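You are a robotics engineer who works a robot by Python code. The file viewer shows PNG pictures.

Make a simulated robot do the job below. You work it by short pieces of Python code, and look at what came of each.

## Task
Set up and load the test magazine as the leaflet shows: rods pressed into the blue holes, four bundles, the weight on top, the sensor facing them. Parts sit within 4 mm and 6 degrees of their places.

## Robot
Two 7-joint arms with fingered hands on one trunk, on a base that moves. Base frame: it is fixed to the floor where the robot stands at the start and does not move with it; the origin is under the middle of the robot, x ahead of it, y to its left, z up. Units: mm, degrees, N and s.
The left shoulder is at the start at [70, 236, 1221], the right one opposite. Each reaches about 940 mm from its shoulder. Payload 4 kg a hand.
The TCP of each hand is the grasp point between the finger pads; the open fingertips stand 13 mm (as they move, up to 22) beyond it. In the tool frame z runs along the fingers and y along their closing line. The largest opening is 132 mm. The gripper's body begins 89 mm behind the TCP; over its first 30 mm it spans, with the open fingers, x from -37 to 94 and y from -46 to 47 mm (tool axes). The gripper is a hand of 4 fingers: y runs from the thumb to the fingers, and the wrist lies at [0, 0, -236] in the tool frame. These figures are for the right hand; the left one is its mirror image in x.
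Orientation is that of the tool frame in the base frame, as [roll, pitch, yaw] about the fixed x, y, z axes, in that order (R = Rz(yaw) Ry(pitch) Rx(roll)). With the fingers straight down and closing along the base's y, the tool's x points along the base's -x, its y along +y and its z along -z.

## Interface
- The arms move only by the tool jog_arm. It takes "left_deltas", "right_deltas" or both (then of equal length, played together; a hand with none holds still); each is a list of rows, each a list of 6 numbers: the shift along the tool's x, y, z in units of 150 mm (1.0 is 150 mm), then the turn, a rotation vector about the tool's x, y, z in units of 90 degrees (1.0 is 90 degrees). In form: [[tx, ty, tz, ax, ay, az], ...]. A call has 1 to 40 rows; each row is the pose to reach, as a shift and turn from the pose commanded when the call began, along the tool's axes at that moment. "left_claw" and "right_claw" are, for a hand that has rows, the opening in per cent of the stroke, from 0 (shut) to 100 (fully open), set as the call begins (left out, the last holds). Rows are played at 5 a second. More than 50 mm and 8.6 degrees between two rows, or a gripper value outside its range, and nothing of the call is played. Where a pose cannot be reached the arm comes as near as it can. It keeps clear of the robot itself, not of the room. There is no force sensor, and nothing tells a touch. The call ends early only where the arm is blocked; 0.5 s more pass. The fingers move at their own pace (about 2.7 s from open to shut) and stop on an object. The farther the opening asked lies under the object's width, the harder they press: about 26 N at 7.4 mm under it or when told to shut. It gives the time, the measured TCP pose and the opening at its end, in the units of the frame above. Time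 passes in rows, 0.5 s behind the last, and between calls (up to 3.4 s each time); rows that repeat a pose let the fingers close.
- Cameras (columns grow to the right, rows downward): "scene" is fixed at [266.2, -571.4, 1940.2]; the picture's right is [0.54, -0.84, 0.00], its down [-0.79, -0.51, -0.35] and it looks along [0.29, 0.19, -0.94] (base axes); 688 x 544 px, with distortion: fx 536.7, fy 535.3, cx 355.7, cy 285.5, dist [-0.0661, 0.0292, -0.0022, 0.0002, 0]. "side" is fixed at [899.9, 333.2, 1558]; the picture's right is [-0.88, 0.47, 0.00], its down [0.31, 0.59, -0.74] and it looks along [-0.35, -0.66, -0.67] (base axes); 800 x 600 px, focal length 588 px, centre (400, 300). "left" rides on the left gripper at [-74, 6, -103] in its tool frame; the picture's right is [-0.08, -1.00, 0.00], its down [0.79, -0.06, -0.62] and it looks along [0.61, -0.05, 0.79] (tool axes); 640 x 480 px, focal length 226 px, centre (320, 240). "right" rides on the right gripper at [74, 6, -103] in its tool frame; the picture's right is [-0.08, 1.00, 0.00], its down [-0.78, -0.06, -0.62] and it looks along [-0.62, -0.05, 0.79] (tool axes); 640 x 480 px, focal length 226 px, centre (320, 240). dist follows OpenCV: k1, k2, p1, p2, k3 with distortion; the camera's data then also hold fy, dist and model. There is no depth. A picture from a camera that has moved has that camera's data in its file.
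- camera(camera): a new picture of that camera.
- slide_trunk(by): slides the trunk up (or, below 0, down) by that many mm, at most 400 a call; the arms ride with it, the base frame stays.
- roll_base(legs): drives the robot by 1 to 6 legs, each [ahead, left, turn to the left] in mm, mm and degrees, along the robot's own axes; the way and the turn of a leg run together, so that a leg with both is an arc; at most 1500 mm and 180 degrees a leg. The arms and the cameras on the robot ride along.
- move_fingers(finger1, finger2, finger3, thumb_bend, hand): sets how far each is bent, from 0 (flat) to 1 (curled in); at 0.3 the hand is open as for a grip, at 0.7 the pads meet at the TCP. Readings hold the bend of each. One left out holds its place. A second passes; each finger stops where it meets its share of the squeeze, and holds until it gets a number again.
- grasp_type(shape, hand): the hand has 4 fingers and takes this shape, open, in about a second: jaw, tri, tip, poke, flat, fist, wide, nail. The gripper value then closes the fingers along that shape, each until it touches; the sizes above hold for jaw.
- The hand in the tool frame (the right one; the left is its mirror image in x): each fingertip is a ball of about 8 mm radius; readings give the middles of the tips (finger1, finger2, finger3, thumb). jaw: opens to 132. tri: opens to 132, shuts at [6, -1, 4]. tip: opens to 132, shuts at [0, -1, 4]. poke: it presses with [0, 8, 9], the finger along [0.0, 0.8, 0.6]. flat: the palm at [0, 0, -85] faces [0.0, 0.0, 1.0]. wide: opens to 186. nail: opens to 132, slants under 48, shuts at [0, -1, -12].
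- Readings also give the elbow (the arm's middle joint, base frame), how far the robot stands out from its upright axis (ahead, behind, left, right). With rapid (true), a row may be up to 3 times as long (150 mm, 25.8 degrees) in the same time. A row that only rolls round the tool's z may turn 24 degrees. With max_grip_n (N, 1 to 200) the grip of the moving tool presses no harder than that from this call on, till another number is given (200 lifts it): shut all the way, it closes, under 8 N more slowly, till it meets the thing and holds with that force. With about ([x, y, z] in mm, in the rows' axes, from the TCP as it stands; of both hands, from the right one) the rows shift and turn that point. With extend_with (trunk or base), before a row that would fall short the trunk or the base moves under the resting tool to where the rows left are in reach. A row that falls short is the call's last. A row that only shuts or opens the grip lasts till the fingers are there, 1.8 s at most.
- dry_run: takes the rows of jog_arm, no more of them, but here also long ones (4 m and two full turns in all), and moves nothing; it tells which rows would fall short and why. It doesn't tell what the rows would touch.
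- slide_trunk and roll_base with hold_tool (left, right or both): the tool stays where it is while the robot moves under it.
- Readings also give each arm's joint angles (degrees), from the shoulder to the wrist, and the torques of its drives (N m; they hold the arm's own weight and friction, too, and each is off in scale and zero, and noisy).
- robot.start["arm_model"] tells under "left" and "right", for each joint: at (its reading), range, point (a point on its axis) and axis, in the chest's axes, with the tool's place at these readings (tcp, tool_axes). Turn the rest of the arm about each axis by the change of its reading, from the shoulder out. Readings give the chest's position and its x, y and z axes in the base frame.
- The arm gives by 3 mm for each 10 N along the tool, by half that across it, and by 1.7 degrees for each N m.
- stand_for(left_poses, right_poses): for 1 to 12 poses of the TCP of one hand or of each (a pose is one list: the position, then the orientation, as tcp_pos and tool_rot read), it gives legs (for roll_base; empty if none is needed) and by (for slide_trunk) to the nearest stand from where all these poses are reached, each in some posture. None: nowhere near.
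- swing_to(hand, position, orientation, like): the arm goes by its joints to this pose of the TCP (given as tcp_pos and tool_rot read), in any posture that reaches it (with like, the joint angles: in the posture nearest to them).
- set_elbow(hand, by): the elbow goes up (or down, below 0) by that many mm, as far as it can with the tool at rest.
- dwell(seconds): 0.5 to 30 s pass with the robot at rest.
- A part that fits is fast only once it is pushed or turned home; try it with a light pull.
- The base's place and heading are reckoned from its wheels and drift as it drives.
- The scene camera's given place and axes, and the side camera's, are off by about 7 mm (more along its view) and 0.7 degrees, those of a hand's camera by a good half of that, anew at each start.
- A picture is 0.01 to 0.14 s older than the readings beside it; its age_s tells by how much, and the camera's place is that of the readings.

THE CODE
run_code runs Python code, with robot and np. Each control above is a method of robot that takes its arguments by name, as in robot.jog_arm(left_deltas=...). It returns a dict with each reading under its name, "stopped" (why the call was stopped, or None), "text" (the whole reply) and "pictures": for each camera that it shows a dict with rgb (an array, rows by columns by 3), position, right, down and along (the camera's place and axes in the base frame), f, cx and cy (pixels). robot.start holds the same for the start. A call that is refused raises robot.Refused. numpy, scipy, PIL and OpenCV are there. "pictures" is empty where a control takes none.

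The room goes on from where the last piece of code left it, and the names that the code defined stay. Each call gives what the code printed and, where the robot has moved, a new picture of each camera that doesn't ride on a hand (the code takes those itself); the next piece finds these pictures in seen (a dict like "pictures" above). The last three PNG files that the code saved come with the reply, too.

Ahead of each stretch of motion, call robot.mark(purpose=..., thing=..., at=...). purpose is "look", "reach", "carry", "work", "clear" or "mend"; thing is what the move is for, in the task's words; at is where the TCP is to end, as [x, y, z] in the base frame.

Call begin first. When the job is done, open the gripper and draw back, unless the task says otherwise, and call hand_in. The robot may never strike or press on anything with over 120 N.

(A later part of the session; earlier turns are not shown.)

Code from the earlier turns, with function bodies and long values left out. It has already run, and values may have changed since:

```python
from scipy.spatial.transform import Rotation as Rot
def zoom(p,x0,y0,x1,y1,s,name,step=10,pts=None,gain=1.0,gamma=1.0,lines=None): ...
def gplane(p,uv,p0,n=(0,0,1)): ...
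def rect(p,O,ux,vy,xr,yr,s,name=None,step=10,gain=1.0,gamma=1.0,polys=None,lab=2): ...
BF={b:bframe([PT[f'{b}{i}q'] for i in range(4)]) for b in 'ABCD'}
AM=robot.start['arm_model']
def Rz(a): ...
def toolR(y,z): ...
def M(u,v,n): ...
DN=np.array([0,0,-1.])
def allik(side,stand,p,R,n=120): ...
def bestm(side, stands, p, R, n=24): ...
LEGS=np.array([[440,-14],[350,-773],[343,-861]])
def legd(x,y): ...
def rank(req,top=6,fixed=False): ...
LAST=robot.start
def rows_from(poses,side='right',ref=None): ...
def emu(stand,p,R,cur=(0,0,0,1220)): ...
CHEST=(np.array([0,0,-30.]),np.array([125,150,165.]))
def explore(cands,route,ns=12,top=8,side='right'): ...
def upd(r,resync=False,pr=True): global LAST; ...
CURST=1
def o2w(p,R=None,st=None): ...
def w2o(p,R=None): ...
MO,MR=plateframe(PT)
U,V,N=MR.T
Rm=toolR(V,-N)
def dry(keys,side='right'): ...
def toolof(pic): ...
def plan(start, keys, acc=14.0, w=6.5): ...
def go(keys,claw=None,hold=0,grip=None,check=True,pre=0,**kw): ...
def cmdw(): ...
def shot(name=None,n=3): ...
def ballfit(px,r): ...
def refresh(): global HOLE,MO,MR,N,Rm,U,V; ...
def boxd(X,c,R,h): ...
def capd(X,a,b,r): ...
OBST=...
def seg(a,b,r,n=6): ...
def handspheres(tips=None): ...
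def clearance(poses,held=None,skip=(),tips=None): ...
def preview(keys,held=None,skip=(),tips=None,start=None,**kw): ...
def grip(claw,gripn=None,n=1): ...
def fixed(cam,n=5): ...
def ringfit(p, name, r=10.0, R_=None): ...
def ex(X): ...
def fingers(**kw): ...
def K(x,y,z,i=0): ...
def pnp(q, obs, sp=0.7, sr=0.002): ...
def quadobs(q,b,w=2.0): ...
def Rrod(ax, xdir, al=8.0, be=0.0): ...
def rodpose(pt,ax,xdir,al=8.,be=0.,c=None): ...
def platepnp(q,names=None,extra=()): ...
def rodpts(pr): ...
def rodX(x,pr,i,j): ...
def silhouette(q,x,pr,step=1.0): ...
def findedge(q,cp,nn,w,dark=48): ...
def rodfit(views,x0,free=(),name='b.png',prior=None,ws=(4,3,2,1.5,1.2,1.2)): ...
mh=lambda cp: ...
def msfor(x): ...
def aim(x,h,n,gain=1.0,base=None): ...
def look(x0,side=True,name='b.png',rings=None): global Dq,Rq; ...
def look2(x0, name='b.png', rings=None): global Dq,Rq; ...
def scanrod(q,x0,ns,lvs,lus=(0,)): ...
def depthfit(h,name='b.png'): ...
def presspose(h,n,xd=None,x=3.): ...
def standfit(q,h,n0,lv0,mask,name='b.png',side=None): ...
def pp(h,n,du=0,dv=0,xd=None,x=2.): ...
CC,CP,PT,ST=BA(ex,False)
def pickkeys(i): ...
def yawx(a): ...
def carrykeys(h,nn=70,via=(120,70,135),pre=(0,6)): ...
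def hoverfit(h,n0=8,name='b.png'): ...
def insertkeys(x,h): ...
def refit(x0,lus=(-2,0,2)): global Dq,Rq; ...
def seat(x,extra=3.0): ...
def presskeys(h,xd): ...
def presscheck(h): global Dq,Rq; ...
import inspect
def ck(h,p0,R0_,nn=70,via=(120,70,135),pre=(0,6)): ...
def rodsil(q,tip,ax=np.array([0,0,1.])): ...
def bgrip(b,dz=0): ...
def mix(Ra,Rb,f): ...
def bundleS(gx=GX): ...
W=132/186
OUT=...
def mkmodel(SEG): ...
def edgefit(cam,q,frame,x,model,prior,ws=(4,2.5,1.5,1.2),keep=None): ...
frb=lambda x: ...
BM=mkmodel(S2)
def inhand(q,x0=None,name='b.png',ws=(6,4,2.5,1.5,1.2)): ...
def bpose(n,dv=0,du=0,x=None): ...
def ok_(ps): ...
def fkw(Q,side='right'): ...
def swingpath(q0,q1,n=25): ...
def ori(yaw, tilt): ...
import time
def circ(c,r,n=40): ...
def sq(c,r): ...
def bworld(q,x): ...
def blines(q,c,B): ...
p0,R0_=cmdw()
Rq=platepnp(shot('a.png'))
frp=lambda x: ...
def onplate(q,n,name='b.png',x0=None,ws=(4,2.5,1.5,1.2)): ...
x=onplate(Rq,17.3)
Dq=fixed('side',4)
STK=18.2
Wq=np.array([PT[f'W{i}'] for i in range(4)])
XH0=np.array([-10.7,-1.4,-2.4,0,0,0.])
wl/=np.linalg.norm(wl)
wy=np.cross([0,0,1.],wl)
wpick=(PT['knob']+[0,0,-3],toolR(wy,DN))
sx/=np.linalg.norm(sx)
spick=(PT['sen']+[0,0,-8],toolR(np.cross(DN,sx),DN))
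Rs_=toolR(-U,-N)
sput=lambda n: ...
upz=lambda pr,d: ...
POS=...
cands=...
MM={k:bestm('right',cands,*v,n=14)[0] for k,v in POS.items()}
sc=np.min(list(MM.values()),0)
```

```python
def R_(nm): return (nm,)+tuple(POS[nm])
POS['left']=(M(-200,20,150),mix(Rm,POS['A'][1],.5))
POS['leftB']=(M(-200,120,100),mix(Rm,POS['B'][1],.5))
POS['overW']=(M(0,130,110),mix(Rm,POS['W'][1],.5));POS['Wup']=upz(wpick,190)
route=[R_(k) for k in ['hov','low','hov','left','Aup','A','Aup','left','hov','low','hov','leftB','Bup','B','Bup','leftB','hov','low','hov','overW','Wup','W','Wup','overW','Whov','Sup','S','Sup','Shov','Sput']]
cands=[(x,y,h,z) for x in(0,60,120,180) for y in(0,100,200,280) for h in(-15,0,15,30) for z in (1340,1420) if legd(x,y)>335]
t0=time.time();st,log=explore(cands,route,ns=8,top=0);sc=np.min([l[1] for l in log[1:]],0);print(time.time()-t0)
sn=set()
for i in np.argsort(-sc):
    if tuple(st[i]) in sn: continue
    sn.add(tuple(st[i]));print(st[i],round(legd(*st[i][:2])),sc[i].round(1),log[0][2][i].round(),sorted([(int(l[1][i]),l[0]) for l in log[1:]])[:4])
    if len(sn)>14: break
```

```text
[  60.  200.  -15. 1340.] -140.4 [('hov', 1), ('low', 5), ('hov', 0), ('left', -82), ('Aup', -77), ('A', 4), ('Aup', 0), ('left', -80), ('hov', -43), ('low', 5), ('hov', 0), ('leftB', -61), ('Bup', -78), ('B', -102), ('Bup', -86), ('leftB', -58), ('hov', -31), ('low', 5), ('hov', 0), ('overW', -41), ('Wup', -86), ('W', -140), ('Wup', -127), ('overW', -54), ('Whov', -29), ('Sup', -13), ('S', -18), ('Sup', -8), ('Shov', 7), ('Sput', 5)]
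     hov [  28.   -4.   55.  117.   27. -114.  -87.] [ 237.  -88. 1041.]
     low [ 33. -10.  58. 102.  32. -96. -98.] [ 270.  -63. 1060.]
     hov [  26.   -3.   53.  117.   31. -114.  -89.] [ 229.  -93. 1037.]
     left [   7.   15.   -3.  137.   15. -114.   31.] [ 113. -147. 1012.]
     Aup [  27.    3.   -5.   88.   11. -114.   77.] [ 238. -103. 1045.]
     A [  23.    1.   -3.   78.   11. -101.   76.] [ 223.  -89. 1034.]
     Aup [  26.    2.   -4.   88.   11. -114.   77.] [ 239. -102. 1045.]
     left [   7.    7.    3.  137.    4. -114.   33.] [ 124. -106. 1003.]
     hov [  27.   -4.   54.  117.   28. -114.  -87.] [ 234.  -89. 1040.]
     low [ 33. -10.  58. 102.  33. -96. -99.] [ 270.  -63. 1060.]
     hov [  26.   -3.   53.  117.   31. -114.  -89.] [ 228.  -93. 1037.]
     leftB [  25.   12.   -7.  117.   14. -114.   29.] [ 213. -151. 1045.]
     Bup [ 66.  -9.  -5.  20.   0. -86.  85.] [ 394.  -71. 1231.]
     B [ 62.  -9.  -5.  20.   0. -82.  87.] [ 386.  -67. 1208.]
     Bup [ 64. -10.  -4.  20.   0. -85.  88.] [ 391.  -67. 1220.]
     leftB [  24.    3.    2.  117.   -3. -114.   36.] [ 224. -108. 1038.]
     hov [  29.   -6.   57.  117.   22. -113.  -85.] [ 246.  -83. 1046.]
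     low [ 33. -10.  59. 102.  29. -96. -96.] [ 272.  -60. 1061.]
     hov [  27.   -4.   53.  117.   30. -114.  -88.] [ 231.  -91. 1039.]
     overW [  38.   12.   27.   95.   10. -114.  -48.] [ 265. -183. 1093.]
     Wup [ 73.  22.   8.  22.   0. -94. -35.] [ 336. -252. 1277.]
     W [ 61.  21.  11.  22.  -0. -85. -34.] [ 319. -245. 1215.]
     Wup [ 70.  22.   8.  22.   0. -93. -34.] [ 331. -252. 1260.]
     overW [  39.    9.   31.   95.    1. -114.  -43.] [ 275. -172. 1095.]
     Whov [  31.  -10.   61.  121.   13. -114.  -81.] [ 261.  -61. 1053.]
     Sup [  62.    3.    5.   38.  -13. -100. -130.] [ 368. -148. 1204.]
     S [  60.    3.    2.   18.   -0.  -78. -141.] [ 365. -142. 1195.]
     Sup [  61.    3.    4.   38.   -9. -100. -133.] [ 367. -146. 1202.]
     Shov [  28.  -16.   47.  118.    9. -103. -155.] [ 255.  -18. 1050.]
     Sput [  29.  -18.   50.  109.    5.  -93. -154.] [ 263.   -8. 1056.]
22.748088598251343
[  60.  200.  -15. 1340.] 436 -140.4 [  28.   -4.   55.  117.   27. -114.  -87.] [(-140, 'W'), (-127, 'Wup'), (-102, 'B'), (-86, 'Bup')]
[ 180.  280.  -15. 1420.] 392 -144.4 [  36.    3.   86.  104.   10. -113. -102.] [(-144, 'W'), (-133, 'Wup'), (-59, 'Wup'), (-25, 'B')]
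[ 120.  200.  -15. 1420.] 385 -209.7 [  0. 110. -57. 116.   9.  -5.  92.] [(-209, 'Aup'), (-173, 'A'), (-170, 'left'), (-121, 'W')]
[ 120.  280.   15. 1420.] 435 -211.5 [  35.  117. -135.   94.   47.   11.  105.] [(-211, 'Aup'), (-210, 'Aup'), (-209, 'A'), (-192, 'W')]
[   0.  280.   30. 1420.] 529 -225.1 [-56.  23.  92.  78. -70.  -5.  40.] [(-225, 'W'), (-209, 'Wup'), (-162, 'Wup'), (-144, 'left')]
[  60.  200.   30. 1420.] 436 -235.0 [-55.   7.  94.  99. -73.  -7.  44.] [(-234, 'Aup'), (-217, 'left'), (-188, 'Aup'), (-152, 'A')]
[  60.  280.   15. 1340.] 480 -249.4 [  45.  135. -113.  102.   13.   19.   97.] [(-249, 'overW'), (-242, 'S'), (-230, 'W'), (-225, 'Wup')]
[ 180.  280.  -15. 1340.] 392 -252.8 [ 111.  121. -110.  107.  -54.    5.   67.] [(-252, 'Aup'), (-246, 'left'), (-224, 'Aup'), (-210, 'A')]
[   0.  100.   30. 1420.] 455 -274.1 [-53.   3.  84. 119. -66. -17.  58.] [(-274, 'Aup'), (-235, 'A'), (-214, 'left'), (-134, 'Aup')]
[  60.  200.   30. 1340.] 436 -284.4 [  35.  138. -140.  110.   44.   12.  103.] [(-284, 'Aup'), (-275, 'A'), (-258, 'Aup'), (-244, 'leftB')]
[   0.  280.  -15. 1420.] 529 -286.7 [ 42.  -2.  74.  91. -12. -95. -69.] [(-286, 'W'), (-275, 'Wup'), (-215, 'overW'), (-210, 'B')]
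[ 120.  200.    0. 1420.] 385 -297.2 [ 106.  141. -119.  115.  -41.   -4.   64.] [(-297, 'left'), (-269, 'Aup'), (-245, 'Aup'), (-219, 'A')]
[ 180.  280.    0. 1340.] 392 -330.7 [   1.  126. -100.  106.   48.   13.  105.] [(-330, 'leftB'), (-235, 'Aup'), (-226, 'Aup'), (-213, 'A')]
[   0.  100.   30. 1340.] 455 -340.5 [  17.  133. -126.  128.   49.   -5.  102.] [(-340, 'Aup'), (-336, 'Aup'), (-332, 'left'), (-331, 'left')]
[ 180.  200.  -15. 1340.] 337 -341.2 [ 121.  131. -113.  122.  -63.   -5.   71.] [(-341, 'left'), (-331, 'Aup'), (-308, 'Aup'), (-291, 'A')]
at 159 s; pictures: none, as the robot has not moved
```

```python
def curstand():
    b=LAST['robot x, y, heading'];return (b[0],b[1],b[2],LAST['chest position'][2])
def em(stand,pr): return emu(stand,pr[0],pr[1],curstand())
def dre(ps):
    try: t=robot.dry_run(right_deltas=rows_from(ps))['text']
    except robot.Refused as e: return 'REFUSED '+str(e)[:100]
    if 'every row is in reach' in t: return 'OK'
    t=t.split('\n')[0];return t[t.find('(row'):][:75].replace(' (1 is at the shoulder)','')
p0,R0_=cmdw()
S2=(90,-430,15,1423)
Dp=bgrip('D')
pre=[w2o(M(200,0,80),mix(Rm,Dp[1],.2)),em(S2,bgrip('D',130)),em(S2,Dp),em(S2,bgrip('D',120))]
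print(dre(pre))
for S2_ in [(60,-410,15,1423),(130,-410,0,1423),(100,-410,10,1423),(60,-410,20,1423),(40,-410,15,1330)]:
    print(S2_,dre([w2o(M(200,0,80),mix(Rm,Dp[1],.2)),em(S2_,bgrip('D',130)),em(S2_,Dp),em(S2_,bgrip('D',120))]))
hov=bpose(128,3);low=bpose(18)
for S3 in [(180,200,0,1423),(180,200,0,1380),(120,200,0,1423),(120,200,15,1423),(60,100,15,1423),(120,130,0,1423),(120,130,15,1423),(180,260,0,1423),(60,200,15,1423),(180,200,-15,1423),(0,100,15,1423)]:
    print(S3,round(legd(*S3[:2])),dre(pre+[em(S3,hov),em(S3,low),em(S3,hov)]))
```

```text
OK
(60, -410, 15, 1423) (row 3: the arm is stretched; short by 15.0 mm and 0.0 degrees; another pos
(130, -410, 0, 1423) OK
(100, -410, 10, 1423) OK
(60, -410, 20, 1423) OK
(40, -410, 15, 1330) OK
(180, 200, 0, 1423) 337 (row 5: joint 6 at its end; short by 54.0 mm and 6.0
(180, 200, 0, 1380) 337 (row 5: joint 6 at its end; short by 94.0 mm and 10.
(120, 200, 0, 1423) 385 (row 5: joint 6 at its end; short by 10.0 mm and 1.0
(120, 200, 15, 1423) 385 (row 5: joint 6 at its end; short by 68.0 mm and 5.0
(60, 100, 15, 1423) 397 (row 5: joint 6 at its end; short by 11.0 mm and 1.0
(120, 130, 0, 1423) 351 (row 5: joint 6 at its end; short by 11.0 mm and 1.0
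(120, 130, 15, 1423) 351 (row 5: joint 6 at its end; short by 67.0 mm and 5.0
(180, 260, 0, 1423) 378 (row 5: joint 6 at its end; short by 47.0 mm and 4.0
(60, 200, 15, 1423) 436 (row 5: joint 6 at its end; short by 7.0 mm and 1.0 
(180, 200, -15, 1423) 337 (row 5: joint 6 at its end; short by 4.0 mm and 1.0 
(0, 100, 15, 1423) 455 OK
at 159 s; pictures: scene, side
```

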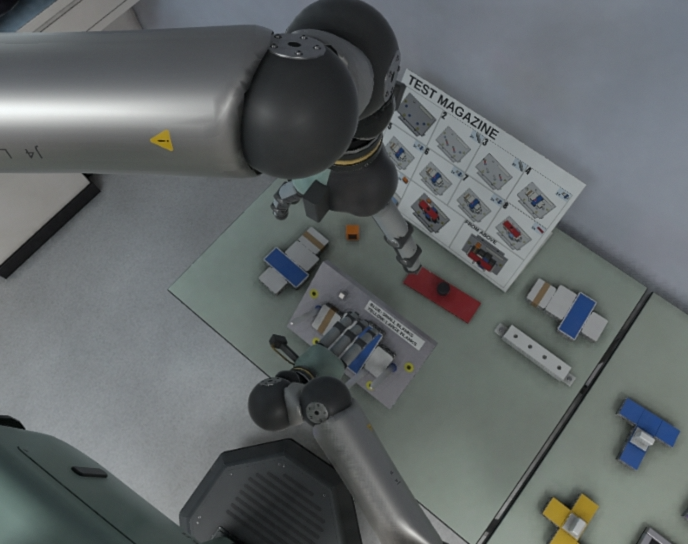

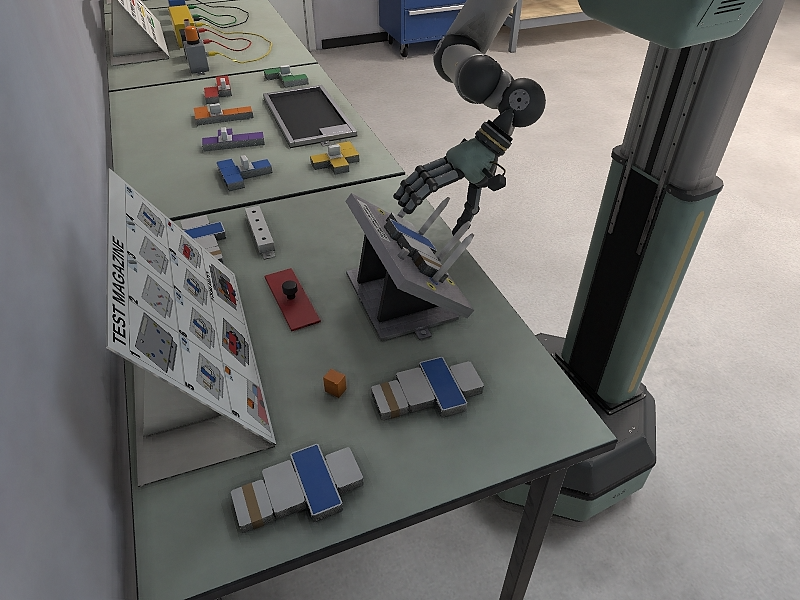

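```python
def fam(side,S,pr,n=260):
    Q,m,c,el=allik(side,S,pr[0],pr[1],n);k=c>0;Q,m,c,el=Q[k],m[k],c[k],el[k];out=[]
    for i in np.argsort(-m):
        if all(np.abs(Q[i]-Q[j]).max()>35 for j in out): out.append(i)
    for i in out[:5]: print('     m%3.0f c%4.0f'%(m[i],c[i]),Q[i].round().astype(int).tolist(),el[i].round().astype(int).tolist())
for S in [(180,200,0,1400),(60,100,15,1440)]:
    print(S)
    for k in ['hov','low','A','Aup','B','W','S','Sput']:
        print('  ',k);fam('right',S,POS[k])
```

```text
(180, 200, 0, 1400)
   hov
     m 27 c 260 [-11, 119, -95, 117, 55, -1, 95] [272, -351, 1541]
     m 23 c 250 [26, 124, -110, 119, 31, 5, 87] [164, -337, 1549]
     m 17 c 260 [153, 61, 93, 116, 64, -4, 98] [313, -351, 1526]
     m 13 c 223 [61, 134, -118, 120, 0, 7, 76] [45, -301, 1495]
     m 12 c 147 [-54, 23, 76, 115, -72, -7, 52] [4, -196, 1211]
   low
     m 38 c 276 [-24, 108, -71, 106, 45, -7, 99] [289, -372, 1468]
     m 37 c 278 [11, 106, -95, 107, 33, -4, 93] [231, -374, 1468]
     m 29 c 273 [47, 110, -118, 108, 20, -1, 86] [170, -369, 1453]
     m 29 c 273 [141, 70, 118, 105, 51, -10, 102] [315, -369, 1464]
     m 22 c 157 [-43, 26, 60, 104, -62, -15, 43] [55, -209, 1170]
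   A
     m 34 c 255 [70, 64, -113, 101, -50, -16, -138] [411, -332, 1329]
     m 22 c 254 [43, 65, -78, 100, -62, -22, -144] [371, -335, 1281]
     m 17 c  46 [-6, -3, 24, 105, 0, -98, 75] [242, -30, 1052]
     m 16 c  68 [-6, 4, 12, 103, 35, -99, 52] [240, -65, 1054]
     m 15 c  31 [-1, -8, 37, 103, -36, -99, 97] [267, -6, 1054]
   Aup
     m 24 c 264 [89, 69, -122, 113, -60, -12, -131] [394, -348, 1384]
     m 13 c 266 [61, 72, -86, 112, -71, -17, -134] [369, -353, 1336]
     m  8 c 139 [97, -15, 132, 114, 51, -9, -84] [588, 37, 1421]
     m  5 c 218 [-61, 141, 3, 116, -20, -2, -114] [501, -248, 1506]
     m  2 c  49 [-3, -2, 25, 116, -1, -113, 75] [258, -35, 1052]
   B
     m 35 c 123 [38, 12, 3, 44, -49, -79, 132] [480, -107, 1152]
     m 28 c  93 [32, 6, 8, 54, -14, -87, 98] [457, -72, 1125]
     m 25 c  83 [33, 2, 6, 53, 22, -86, 65] [464, -48, 1128]
     m 25 c 184 [75, 22, -122, 42, -53, 17, -147] [565, -136, 1300]
     m 19 c  94 [42, -4, 15, 40, 56, -75, 30] [504, -19, 1165]
   W
   S
     m 31 c 235 [75, 50, -114, 66, -53, 5, -13] [480, -281, 1325]
     m 23 c 160 [79, 0, 124, 66, 55, 3, 78] [586, -56, 1320]
     m 22 c 105 [22, 12, 32, 66, -52, -93, -105] [401, -122, 1101]
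     m 18 c  95 [27, 9, 15, 62, 66, -91, 154] [431, -94, 1111]
     m 17 c 230 [57, 51, -79, 61, -67, -10, -27] [452, -284, 1274]
   Sput
     m 25 c 260 [-38, 119, -53, 119, 44, -19, 13] [350, -349, 1504]
     m 24 c 273 [0, 110, -74, 120, 25, -16, 5] [256, -369, 1494]
     m 24 c 166 [-42, 29, 52, 118, -60, -25, -33] [66, -222, 1171]
     m 24 c 274 [35, 109, -98, 120, 13, -14, 0] [194, -370, 1470]
     m 23 c 265 [76, 116, -123, 121, -4, -14, -8] [121, -357, 1416]
(60, 100, 15, 1440)
   hov
     m 20 c 272 [-24, 111, -89, 124, 64, -20, 95] [309, -421, 1530]
     m 19 c 269 [12, 114, -111, 125, 49, -16, 91] [238, -435, 1549]
     m 18 c 248 [49, 124, -129, 126, 27, -12, 84] [124, -435, 1542]
     m 16 c  82 [-48, 7, 73, 124, -68, -21, 54] [-32, -241, 1204]
     m  6 c 272 [164, 69, 86, 124, 61, -19, 94] [296, -424, 1535]
   low
     m 35 c 281 [-31, 101, -65, 109, 46, -23, 103] [305, -434, 1468]
     m 34 c 282 [5, 100, -95, 110, 40, -21, 99] [270, -444, 1469]
     m 28 c  96 [-38, 11, 60, 108, -55, -27, 40] [22, -248, 1167]
     m 25 c 280 [139, 78, 122, 109, 48, -24, 104] [316, -429, 1467]
     m 22 c 280 [42, 102, -125, 110, 33, -19, 95] [231, -452, 1466]
   A
     m 37 c 246 [64, 59, -110, 88, -47, -12, -129] [432, -334, 1343]
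     m 25 c 241 [39, 59, -72, 86, -59, -21, -140] [389, -347, 1291]
     m 23 c  61 [4, 3, 14, 86, 59, -92, 40] [247, -115, 1098]
     m 23 c  63 [5, 1, 37, 86, -57, -92, 135] [244, -121, 1098]
     m 23 c  56 [0, 0, 23, 92, 13, -92, 78] [217, -114, 1094]
   Aup
     m 28 c 259 [82, 65, -119, 101, -55, -10, -122] [424, -358, 1404]
     m 14 c 257 [48, 67, -73, 99, -70, -18, -130] [388, -372, 1339]
     m 10 c 143 [89, -13, 128, 102, 53, -9, -62] [503, 34, 1414]
     m  9 c  56 [1, 0, 26, 105, 0, -106, 89] [221, -113, 1094]
     m  7 c  91 [-1, 11, 11, 103, 37, -108, 68] [227, -169, 1100]
   B
   W
   S
     m 37 c 148 [26, 24, 22, 47, -47, -77, -92] [384, -209, 1173]
     m 34 c 222 [67, 45, -112, 46, -50, 13, -9] [476, -262, 1327]
     m 26 c 172 [69, 12, 120, 42, 58, 4, 102] [507, -121, 1307]
     m 21 c 214 [54, 44, -77, 38, -63, -5, -28] [459, -263, 1291]
     m 17 c 193 [37, 37, -17, 35, -67, -46, -57] [426, -252, 1235]
   Sput
     m 26 c  98 [-31, 11, 54, 118, -58, -41, -41] [59, -237, 1143]
     m 25 c 274 [-38, 109, -47, 119, 35, -33, 18] [341, -414, 1500]
     m 24 c 280 [-3, 103, -73, 120, 26, -31, 12] [285, -438, 1488]
     m 24 c 281 [34, 102, -103, 120, 19, -30, 8] [246, -449, 1474]
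     m 19 c 276 [149, 73, 128, 119, 33, -32, 17] [327, -421, 1498]
at 159 s; pictures: none, as the robot has not moved
```

```python
S2=(100,-410,10,1423)
pre=[w2o(M(200,0,80),mix(Rm,Dp[1],.2)),em(S2,bgrip('D',130)),em(S2,Dp),em(S2,bgrip('D',130))]
def wz(S,z): return S[:3]+(z,)
def routes(S,zB=1300,zW=1260):
    h=[em(S,hov),em(S,bpose(18)),em(S,bpose(110))];A=POS['A'][1];B=POS['B'][1]
    vA=(M(-170,60,135),mix(Rm,A,.5));vB=(M(-150,130,110),mix(Rm,B,.5))
    rA=[em(S,vA),em(S,bgrip('A',70)),em(S,bgrip('A')),em(S,bgrip('A',70)),em(S,vA),em(S,hov),em(S,bpose(36))]
    d=S[3]-zB
    rB=[em(S,vB),em(S,bgrip('B',d+20)),em(wz(S,zB),bgrip('B')),em(S,bgrip('B',d+20)),em(S,vB),em(S,hov),em(S,bpose(54))]
    d=S[3]-zW;vW=(M(0,110,115),mix(Rm,wpick[1],.6))
    rW=[em(S,vW),em(S,upz(wpick,d+30)),em(wz(S,zW),wpick),em(S,upz(wpick,d+30)),em(S,vW),em(S,(M(0,-6,140),Rm)),em(S,(M(0,-6,98),Rm))]
    vS=(M(-110,120,100),mix(Rs_,spick[1],.5))
    rS=[em(S,vS),em(S,upz(spick,70)),em(S,spick),em(S,upz(spick,70)),em(S,vS),em(S,sput(45)),em(S,sput(0))]
    o=dre(pre+h)
    if o!='OK': return o
    return [dre(pre+h+r) for r in(rA,rB,rW,rS)]
t0=time.time()
for S3 in [(0,100,15,1423),(0,100,15,1455),(0,100,0,1455),(0,30,15,1455),(0,0,0,1455),(50,150,0,1455),(50,100,0,1455),(-30,50,20,1455),(0,170,15,1455),(100,180,0,1455),(100,180,-10,1455)]:
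    print(S3,round(legd(*S3[:2])),routes(S3))
print(time.time()-t0)
```

```text
(0, 100, 15, 1423) 455 ['OK', '(row 10: the arm is stretched; short by 8.0 mm and 0.0 degrees; another pos', '(row 8: joint 6 at its end; short by 22.0 mm and 5.0', '(row 8: joint 6 at its end; short by 18.0 mm and 10.']
(0, 100, 15, 1455) 455 ['OK', '(row 10: the arm is stretched; short by 8.0 mm and 0.0 degrees; another pos', 'OK', 'OK']
(0, 100, 0, 1455) 455 ['OK', '(row 9: the arm is stretched; short by 52.0 mm and 8.0 degrees; another pos', '(row 9: the arm is stretched; short by 18.0 mm and 1.0 degrees; another pos', '(row 9: the arm is stretched; short by 3.0 mm and 0.0 degrees; another post']
(0, 30, 15, 1455) 442 (row 7: the arm would meet the robot's body; short by 34.0 mm and 0.0 degre
(0, 0, 0, 1455) 440 (row 5: the arm would meet the robot's body; short by 35.0 mm and 6.0 degre
(50, 150, 0, 1455) 423 ['OK', '(row 9: the arm is stretched; short by 7.0 mm and 1.0 degrees; another post', '(row 9: the arm is stretched; short by 5.0 mm and 0.0 degrees; another post', '(row 10: the arm is stretched; short by 7.0 mm and 0.0 degrees; another pos']
(50, 100, 0, 1455) 406 ["(row 8: the arm would meet the robot's body; short by 145.0 mm and 37.0 deg", '(row 9: the arm is stretched; short by 9.0 mm and 1.0 degrees; another post', "(row 13: the arm would meet the robot's body; short by 45.0 mm and 9.0 degr", "(row 13: the arm would meet the robot's body; short by 42.0 mm and 14.0 deg"]
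(-30, 50, 20, 1455) 474 ["(row 8: the arm would meet the robot's body; short by 162.0 mm and 41.0 deg", '(row 9: the arm is stretched; short by 9.0 mm and 1.0 degrees; another post', 'OK', "(row 13: the arm would meet the robot's body; short by 42.0 mm and 14.0 deg"]
(0, 170, 15, 1455) 477 ['OK', '(row 10: the arm is stretched; short by 19.0 mm and 0.0 degrees; another po', '(row 9: the arm is stretched; short by 24.0 mm and 2.0 degrees; another pos', '(row 10: the arm is stretched; short by 17.0 mm and 0.0 degrees; another po']
(100, 180, 0, 1455) 391 ['OK', 'OK', 'OK', "(row 13: the arm would meet the robot's body; short by 52.0 mm and 18.0 deg"]
(100, 180, -10, 1455) 391 ['OK', '(row 10: the arm is stretched; short by 22.0 mm and 0.0 degrees; another po', '(row 9: the arm is stretched; short by 11.0 mm and 1.0 degrees; another pos', "(row 13: the arm would meet the robot's body; short by 43.0 mm and 14.0 deg"]
76.2777009010315
at 159 s; pictures: scene, side
```

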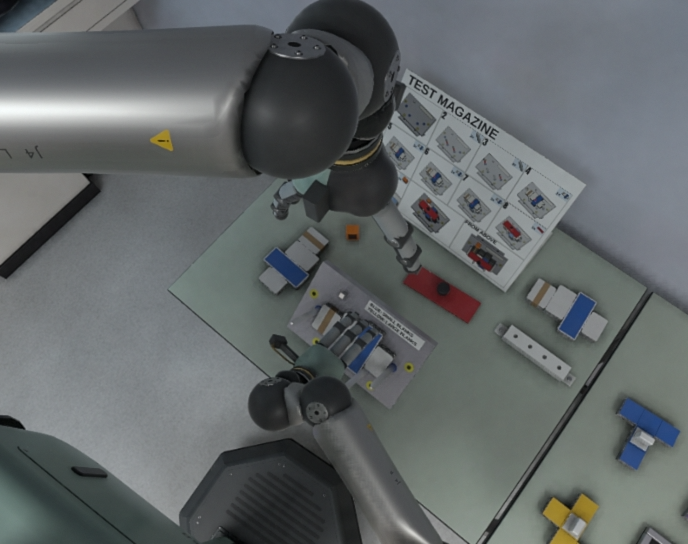

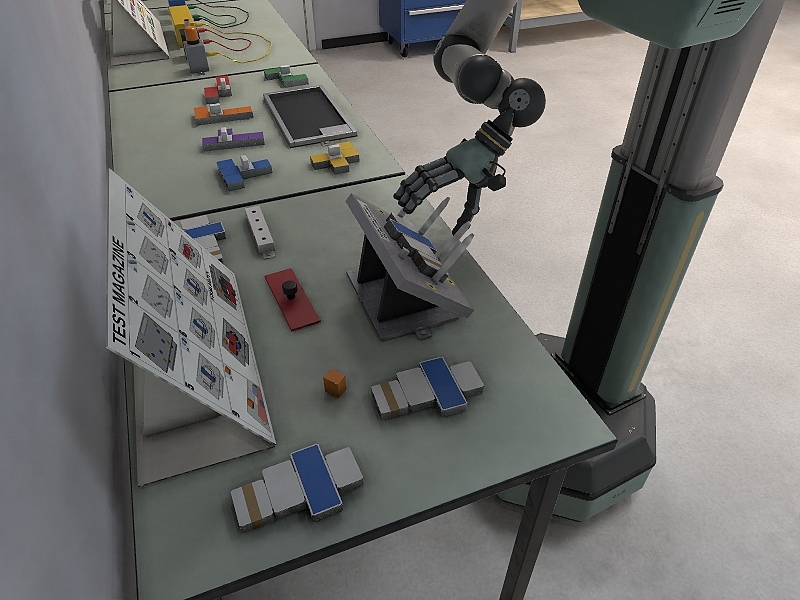

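```python
t0=time.time()
for S3 in [(60,160,8,1455),(80,190,8,1455),(40,150,15,1455),(70,180,15,1455),(100,210,5,1455),(110,220,12,1455),(30,120,12,1455),(60,140,12,1455),(130,230,0,1455)]:
    r_=routes(S3,1290,1260);print(S3,round(legd(*S3[:2])),[a[:42] for a in r_] if isinstance(r_,list) else r_)
print(time.time()-t0)
```

```text
(60, 160, 8, 1455) 418 ['OK', 'OK', 'OK', 'OK']
(80, 190, 8, 1455) 414 ['OK', 'OK', 'OK', 'OK']
(40, 150, 15, 1455) 432 ['OK', 'OK', 'OK', 'OK']
(70, 180, 15, 1455) 418 ["(row 8: the arm would meet the robot's bod", 'OK', '(row 8: joint 6 at its end; short by 7.0 m', '(row 8: joint 6 at its end; short by 86.0 ']
(100, 210, 5, 1455) 407 ['OK', 'OK', '(row 10: the arm is stretched; short by 10', 'OK']
(110, 220, 12, 1455) 405 ["(row 8: the arm would meet the robot's bod", 'OK', '(row 8: joint 6 at its end; short by 11.0 ', '(row 8: joint 6 at its end; short by 136.0']
(30, 120, 12, 1455) 431 ['OK', 'OK', 'OK', 'OK']
(60, 140, 12, 1455) 410 ["(row 8: the arm would meet the robot's bod", 'OK', '(row 8: joint 6 at its end; short by 6.0 m', 'OK']
(130, 230, 0, 1455) 395 ['OK', 'OK', '(row 10: the arm is stretched; short by 20', '(row 8: joint 6 at its end; short by 64.0 ']
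94.28633499145508
at 159 s; pictures: scene, side
```

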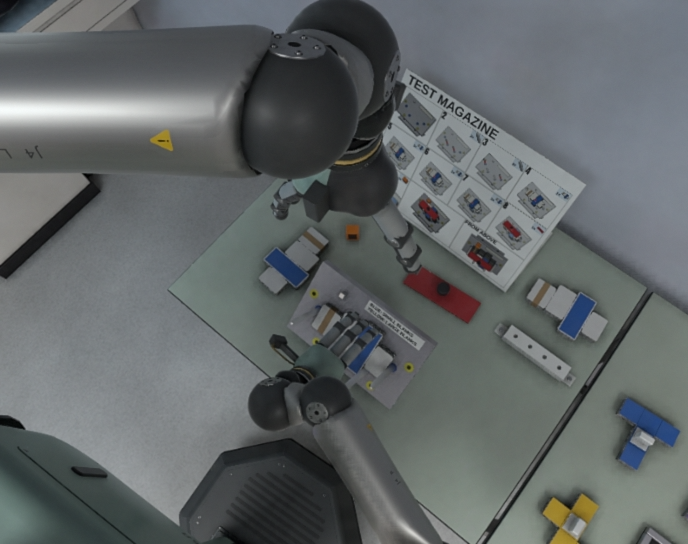

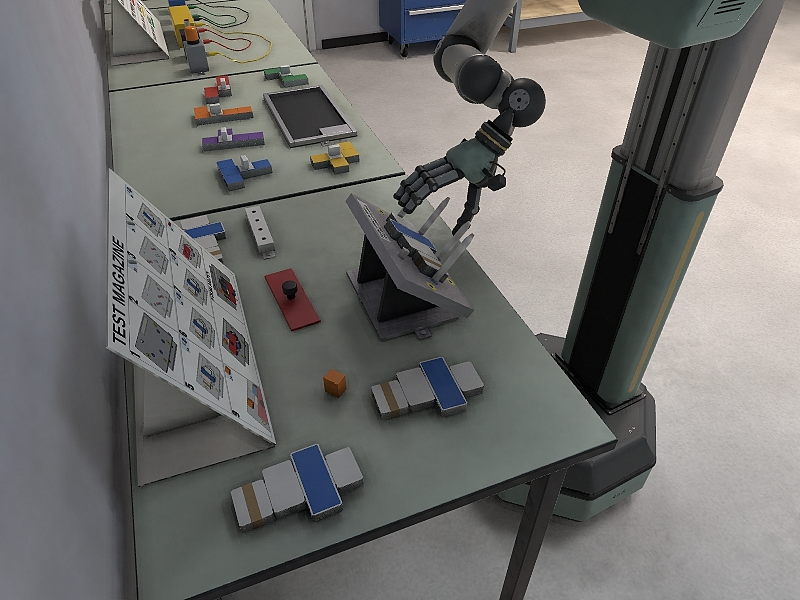

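```python
Sq=fixed('scene',2)
print('cabinet corners on floor',gplane(Sq,[(100,190),(8,278),(90,172)],[0,0,0]).round())
def legfor(a,b):
    # leg from stand a to stand b (x,y,heading)
    th=np.radians(b[2]-a[2]);d=(Rz(-a[2])@[b[0]-a[0],b[1]-a[1],0]);s=np.sinc(th/2/np.pi)
    v=Rz(-np.degrees(th/2))@d/s;return [float(v[0]),float(v[1]),float(b[2]-a[2])]
cs=curstand();S2=(100,-405,9,cs[3])
def emw(S,pr): return o2w(*emu(S,*w2o(*pr),curstand()))
hD=emw(S2,bgrip('D',105));print(hD[0],legfor(cs,S2))
ks=[(M(200,-4,82),mix(cmdw()[1],hD[1],.15),32,60),hD+(38,)]
preview(ks,None,())
sweep=[o2w(*emu(cs,*w2o(*hD),(cs[0]+(S2[0]-cs[0])*f,cs[1]+(S2[1]-cs[1])*f,cs[2]+(S2[2]-cs[2])*f,cs[3]))) for f in np.linspace(0,1,8)]
print(sweep[-1][0],bgrip('D',105)[0]);clearance(sweep+[bgrip('D',z) for z in(80,40,0)],None,('bD',))
print(ok_(plan(cmdw(),ks)+[emw(S2,bgrip('D',0)),emw(S2,bgrip('D',130))]))
```

```text
cabinet corners on floor [[ 637. 1001.    0.]
 [ 131. 1045.    0.]
 [ 680. 1101.    0.]]
[ 625.86 -869.62  941.83] [110.07022930151523, -3.5496748356624317, 9.2]
clearance 17 rows {'hand:rB3': (16.9, 1)}
[ 802.4  -756.68  941.83] [ 802.4  -756.68  941.83]
clearance 11 rows {'hand:table': (-1.5, 10), 'hand:rack': (26.8, 10)}
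OK
at 159 s; pictures: scene, side
```

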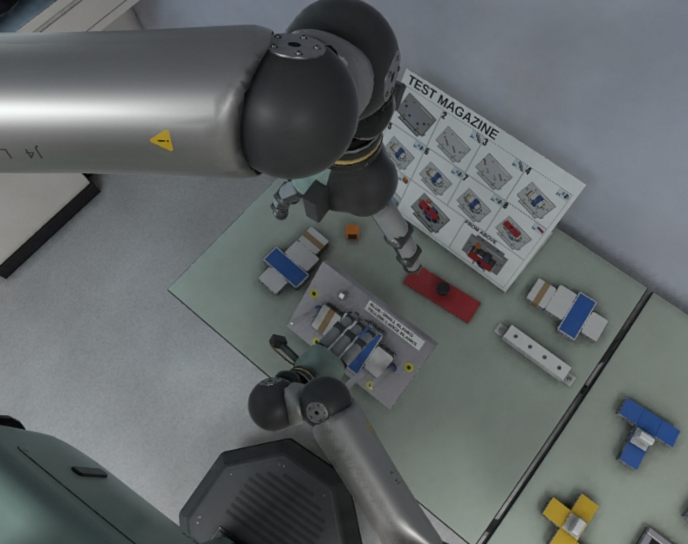

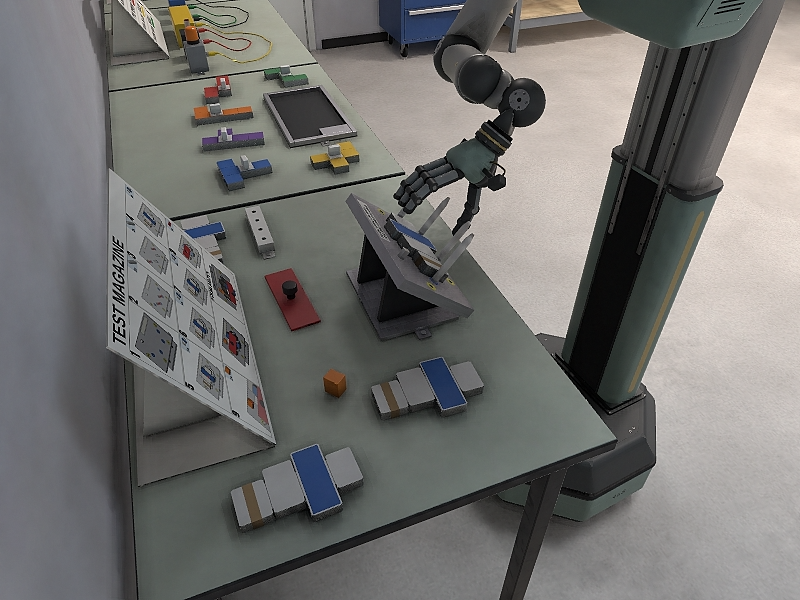

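```python
robot.mark(purpose='reach',thing='second bundle',at=[float(v) for v in bgrip('D')[0]])
if go(ks):
    r=upd(robot.roll_base(legs=[legfor(cs,S2)]),True)
    ST.append(ST[CURST].copy());CURST+=1
    Rq=shot('a.png')
    frt=lambda x:(np.array(x[:3]),Rot.from_rotvec(np.radians([x[3],x[4],0])).as_matrix()@Rz(x[5]))
    c,ux,vy=BF['D'];rect(Rq,c,ux,vy,(-125,75),(-70,70),6,'b.png',gain=1.3,polys=[OUT])
```

```text
rows 17
t 163.8 stopped None tcp [626.8, -879.6, 940.5] [-179.8, 0.0, 77.9] gap 120.5 q [37.9, 14.7, 20.1, 55.0, -14.3, -95.3, 1.7]
   tips [[23.9, 66.5, 5.8], [0.3, 67.7, 4.6], [-23.4, 67.8, 4.8], [-0.3, -70.3, 3.8]] tau [14.17, 8.04, -1.41, 9.21, 0.12, 0.13, 0.07] base [-9.9, -409.9, -0.2] chest [-3.7, -414.1, 1422.0]
   off [-0.3 -1.  -1.3] [0.  0.2 0.1]
t 165.7 stopped None tcp [804.7, -765.6, 941.6] [-180.0, 0.0, 87.3] gap 120.5 q [37.9, 14.7, 20.1, 55.4, -14.3, -95.6, 1.7]
   tips [[23.9, 66.5, 5.8], [0.3, 67.7, 4.6], [-23.4, 67.8, 4.8], [-0.3, -70.3, 3.8]] tau [13.76, 6.87, -0.61, 9.2, 0.01, 0.0, 0.03] base [99.2, -406.6, 9.1] chest [108.5, -407.6, 1422.7]
tool-cmd (tool axes) [ 0.9  -0.16 -0.57] [ 0.17 -0.04  0.09]
at 166 s; pictures: scene, side, a.png, b.png
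```

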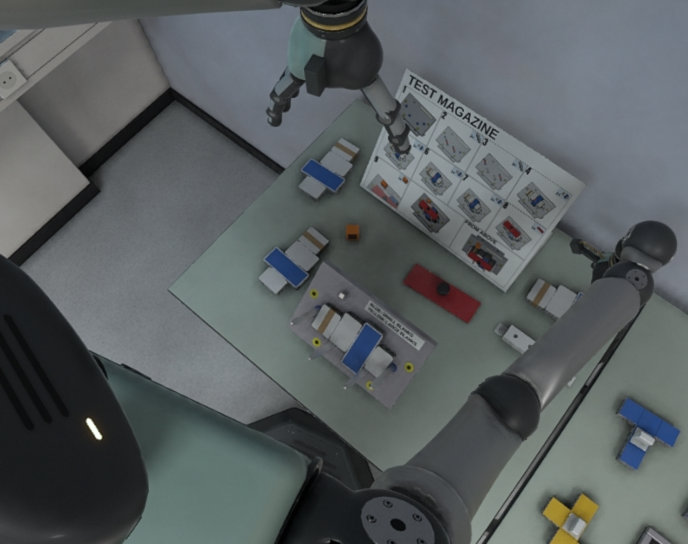

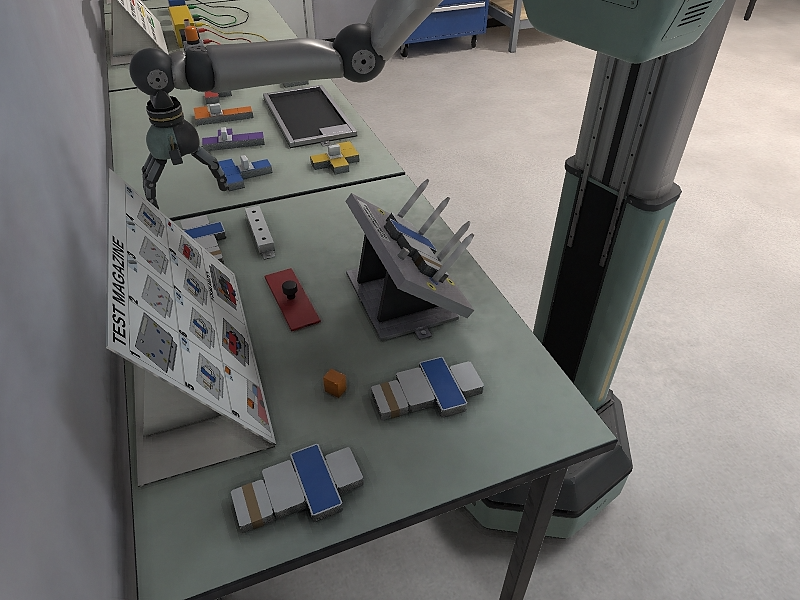

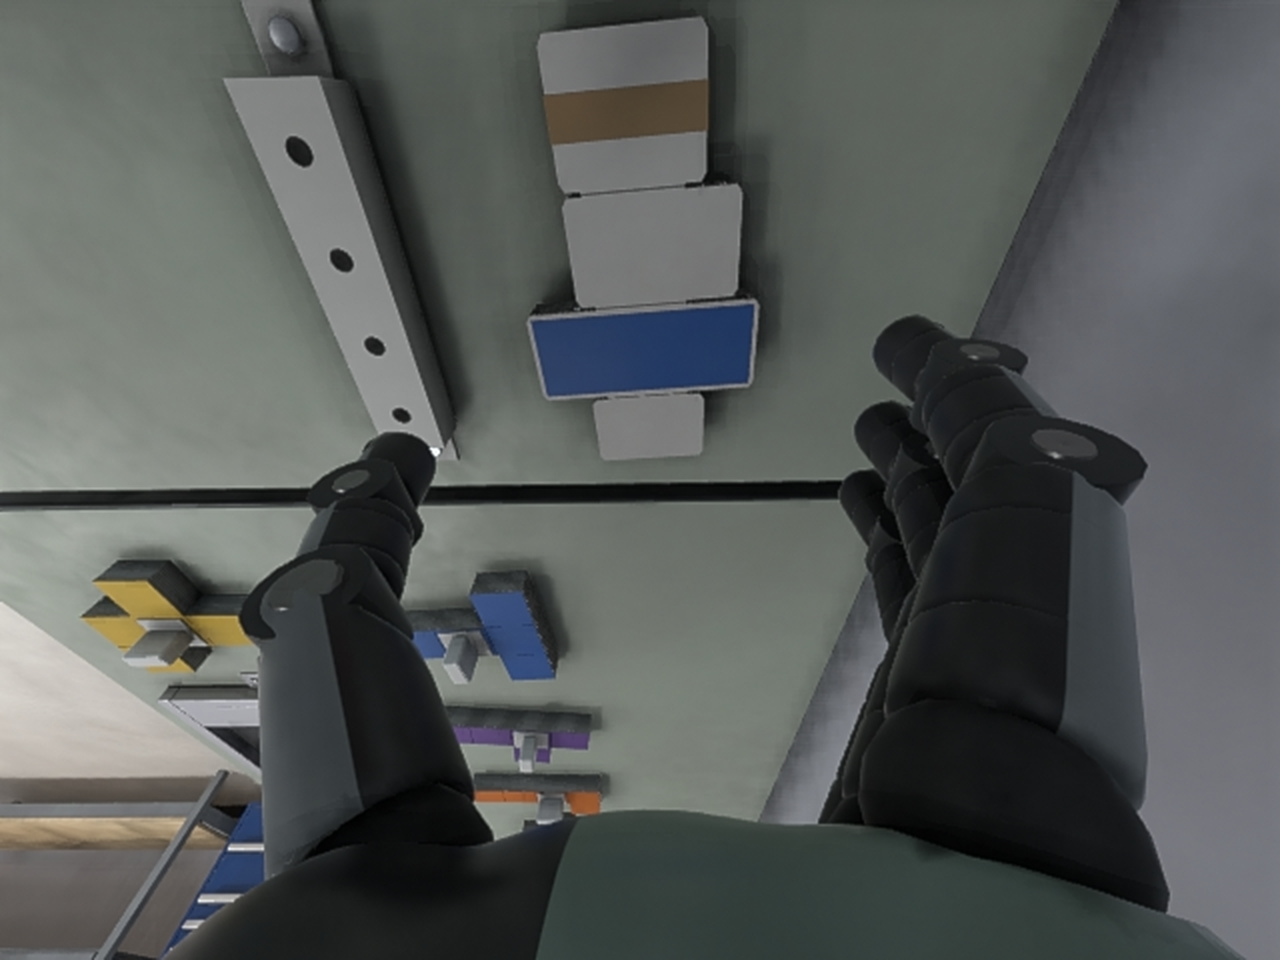

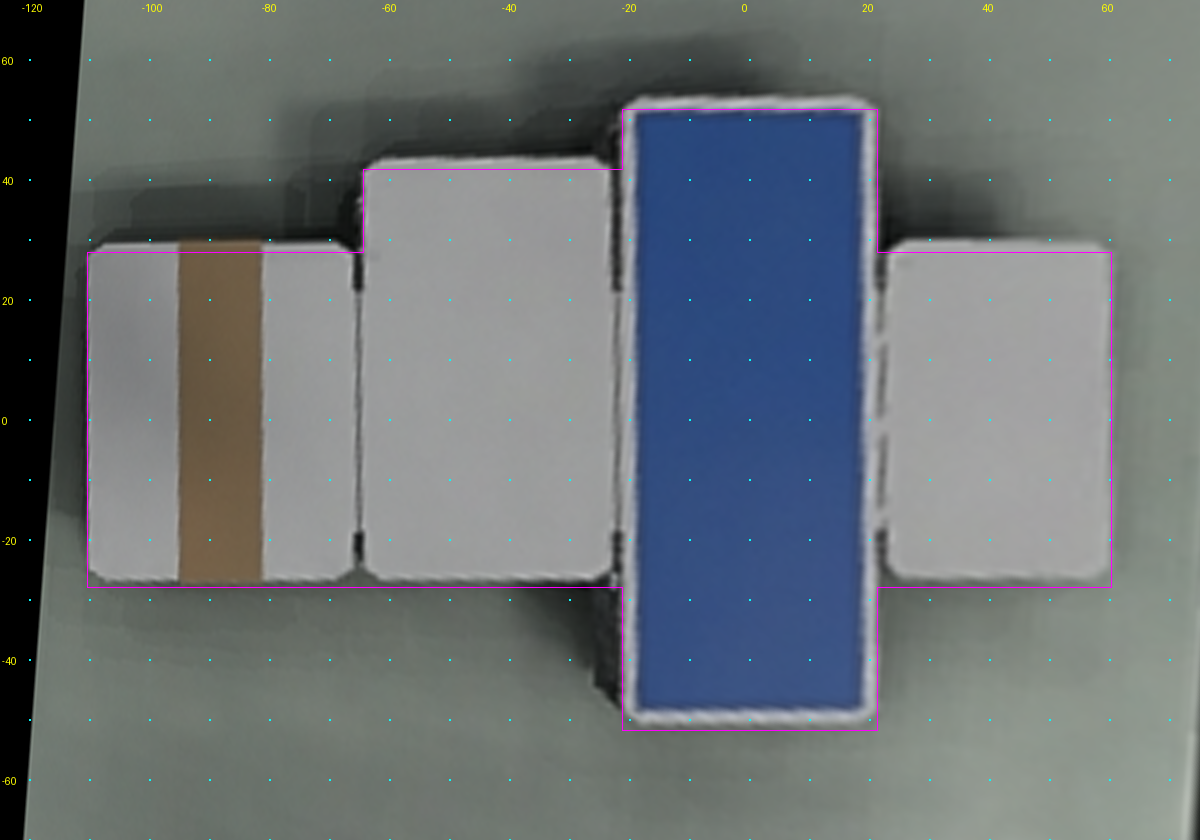

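```python
def fitb(q,b,ws=(4,2.5,1.5,1.2),d=(0,0),name=None):
    c,ux,vy=BF[b];x0=[*(c+ux*d[0]+vy*d[1]),0,0,np.degrees(np.arctan2(ux[1],ux[0]))]
    x,e,ok,res=edgefit(q,q,frt,x0,BM,np.array([9,9,3,.15,.15,5.]),ws);c2,B=frt(x)
    print(b,'shift',((c2-c)@np.c_[ux,vy,[0,0,1]]).round(2),'turn',(x[3:]-x0[3:]).round(2),'n',ok.sum(),'res',np.median(np.abs(res[ok])).round(2))
    if name: rect(q,c2,B[:,0],B[:,1],(-125,75),(-70,70),6,name,gain=1.3,polys=[OUT])
    ux=Rz(x[5])[:,0];return c2,ux,np.cross([0,0,1.],ux)
nb=fitb(Rq,'D');nb=(np.r_[nb[0][:2],(nb[0][2]+839)/2],)+nb[1:];BF['D']=nb
pc,Rc=bgrip('D');pc=pc+Rc[:,1]*1.0+[0,0,0.4];print(pc)
go([(pc+[0,0,22],Rc,26,8),(pc,Rc,9)])
Rq=shot('a.png');inhand(Rq,[-11.5,-1,-1.8,0,0,0])
```

```text
D shift [-1.11  1.72  2.24] turn [0.22 0.01 0.11] n 287 res 0.11
[ 805.15 -755.71  838.34]
rows 7
t 168.1 stopped None tcp [805.6, -763.6, 839.2] [-180.0, -0.1, 87.3] gap 120.5 q [43.6, 17.4, 13.7, 28.2, -9.7, -74.0, -0.4]
   tips [[23.9, 66.5, 5.8], [0.3, 67.7, 4.6], [-23.4, 67.8, 4.8], [-0.3, -70.3, 3.8]] tau [14.35, 6.68, -0.48, 8.41, 0.06, -0.06, 0.05] base [98.9, -406.7, 9.1] chest [105.8, -407.5, 1423.4]
   off [-0.9  1.3  0.9] [ 0.1 -0.   0.2]
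tool-cmd (tool axes) [ 1.92 -1.64 -0.2 ] [ 0.09 -0.02 -0.06]
in hand [-12.37   0.85  -0.22  -0.02   0.15   0.11] n 287 res 0.1
at 168 s; pictures: scene, side, a.png, b.png
```

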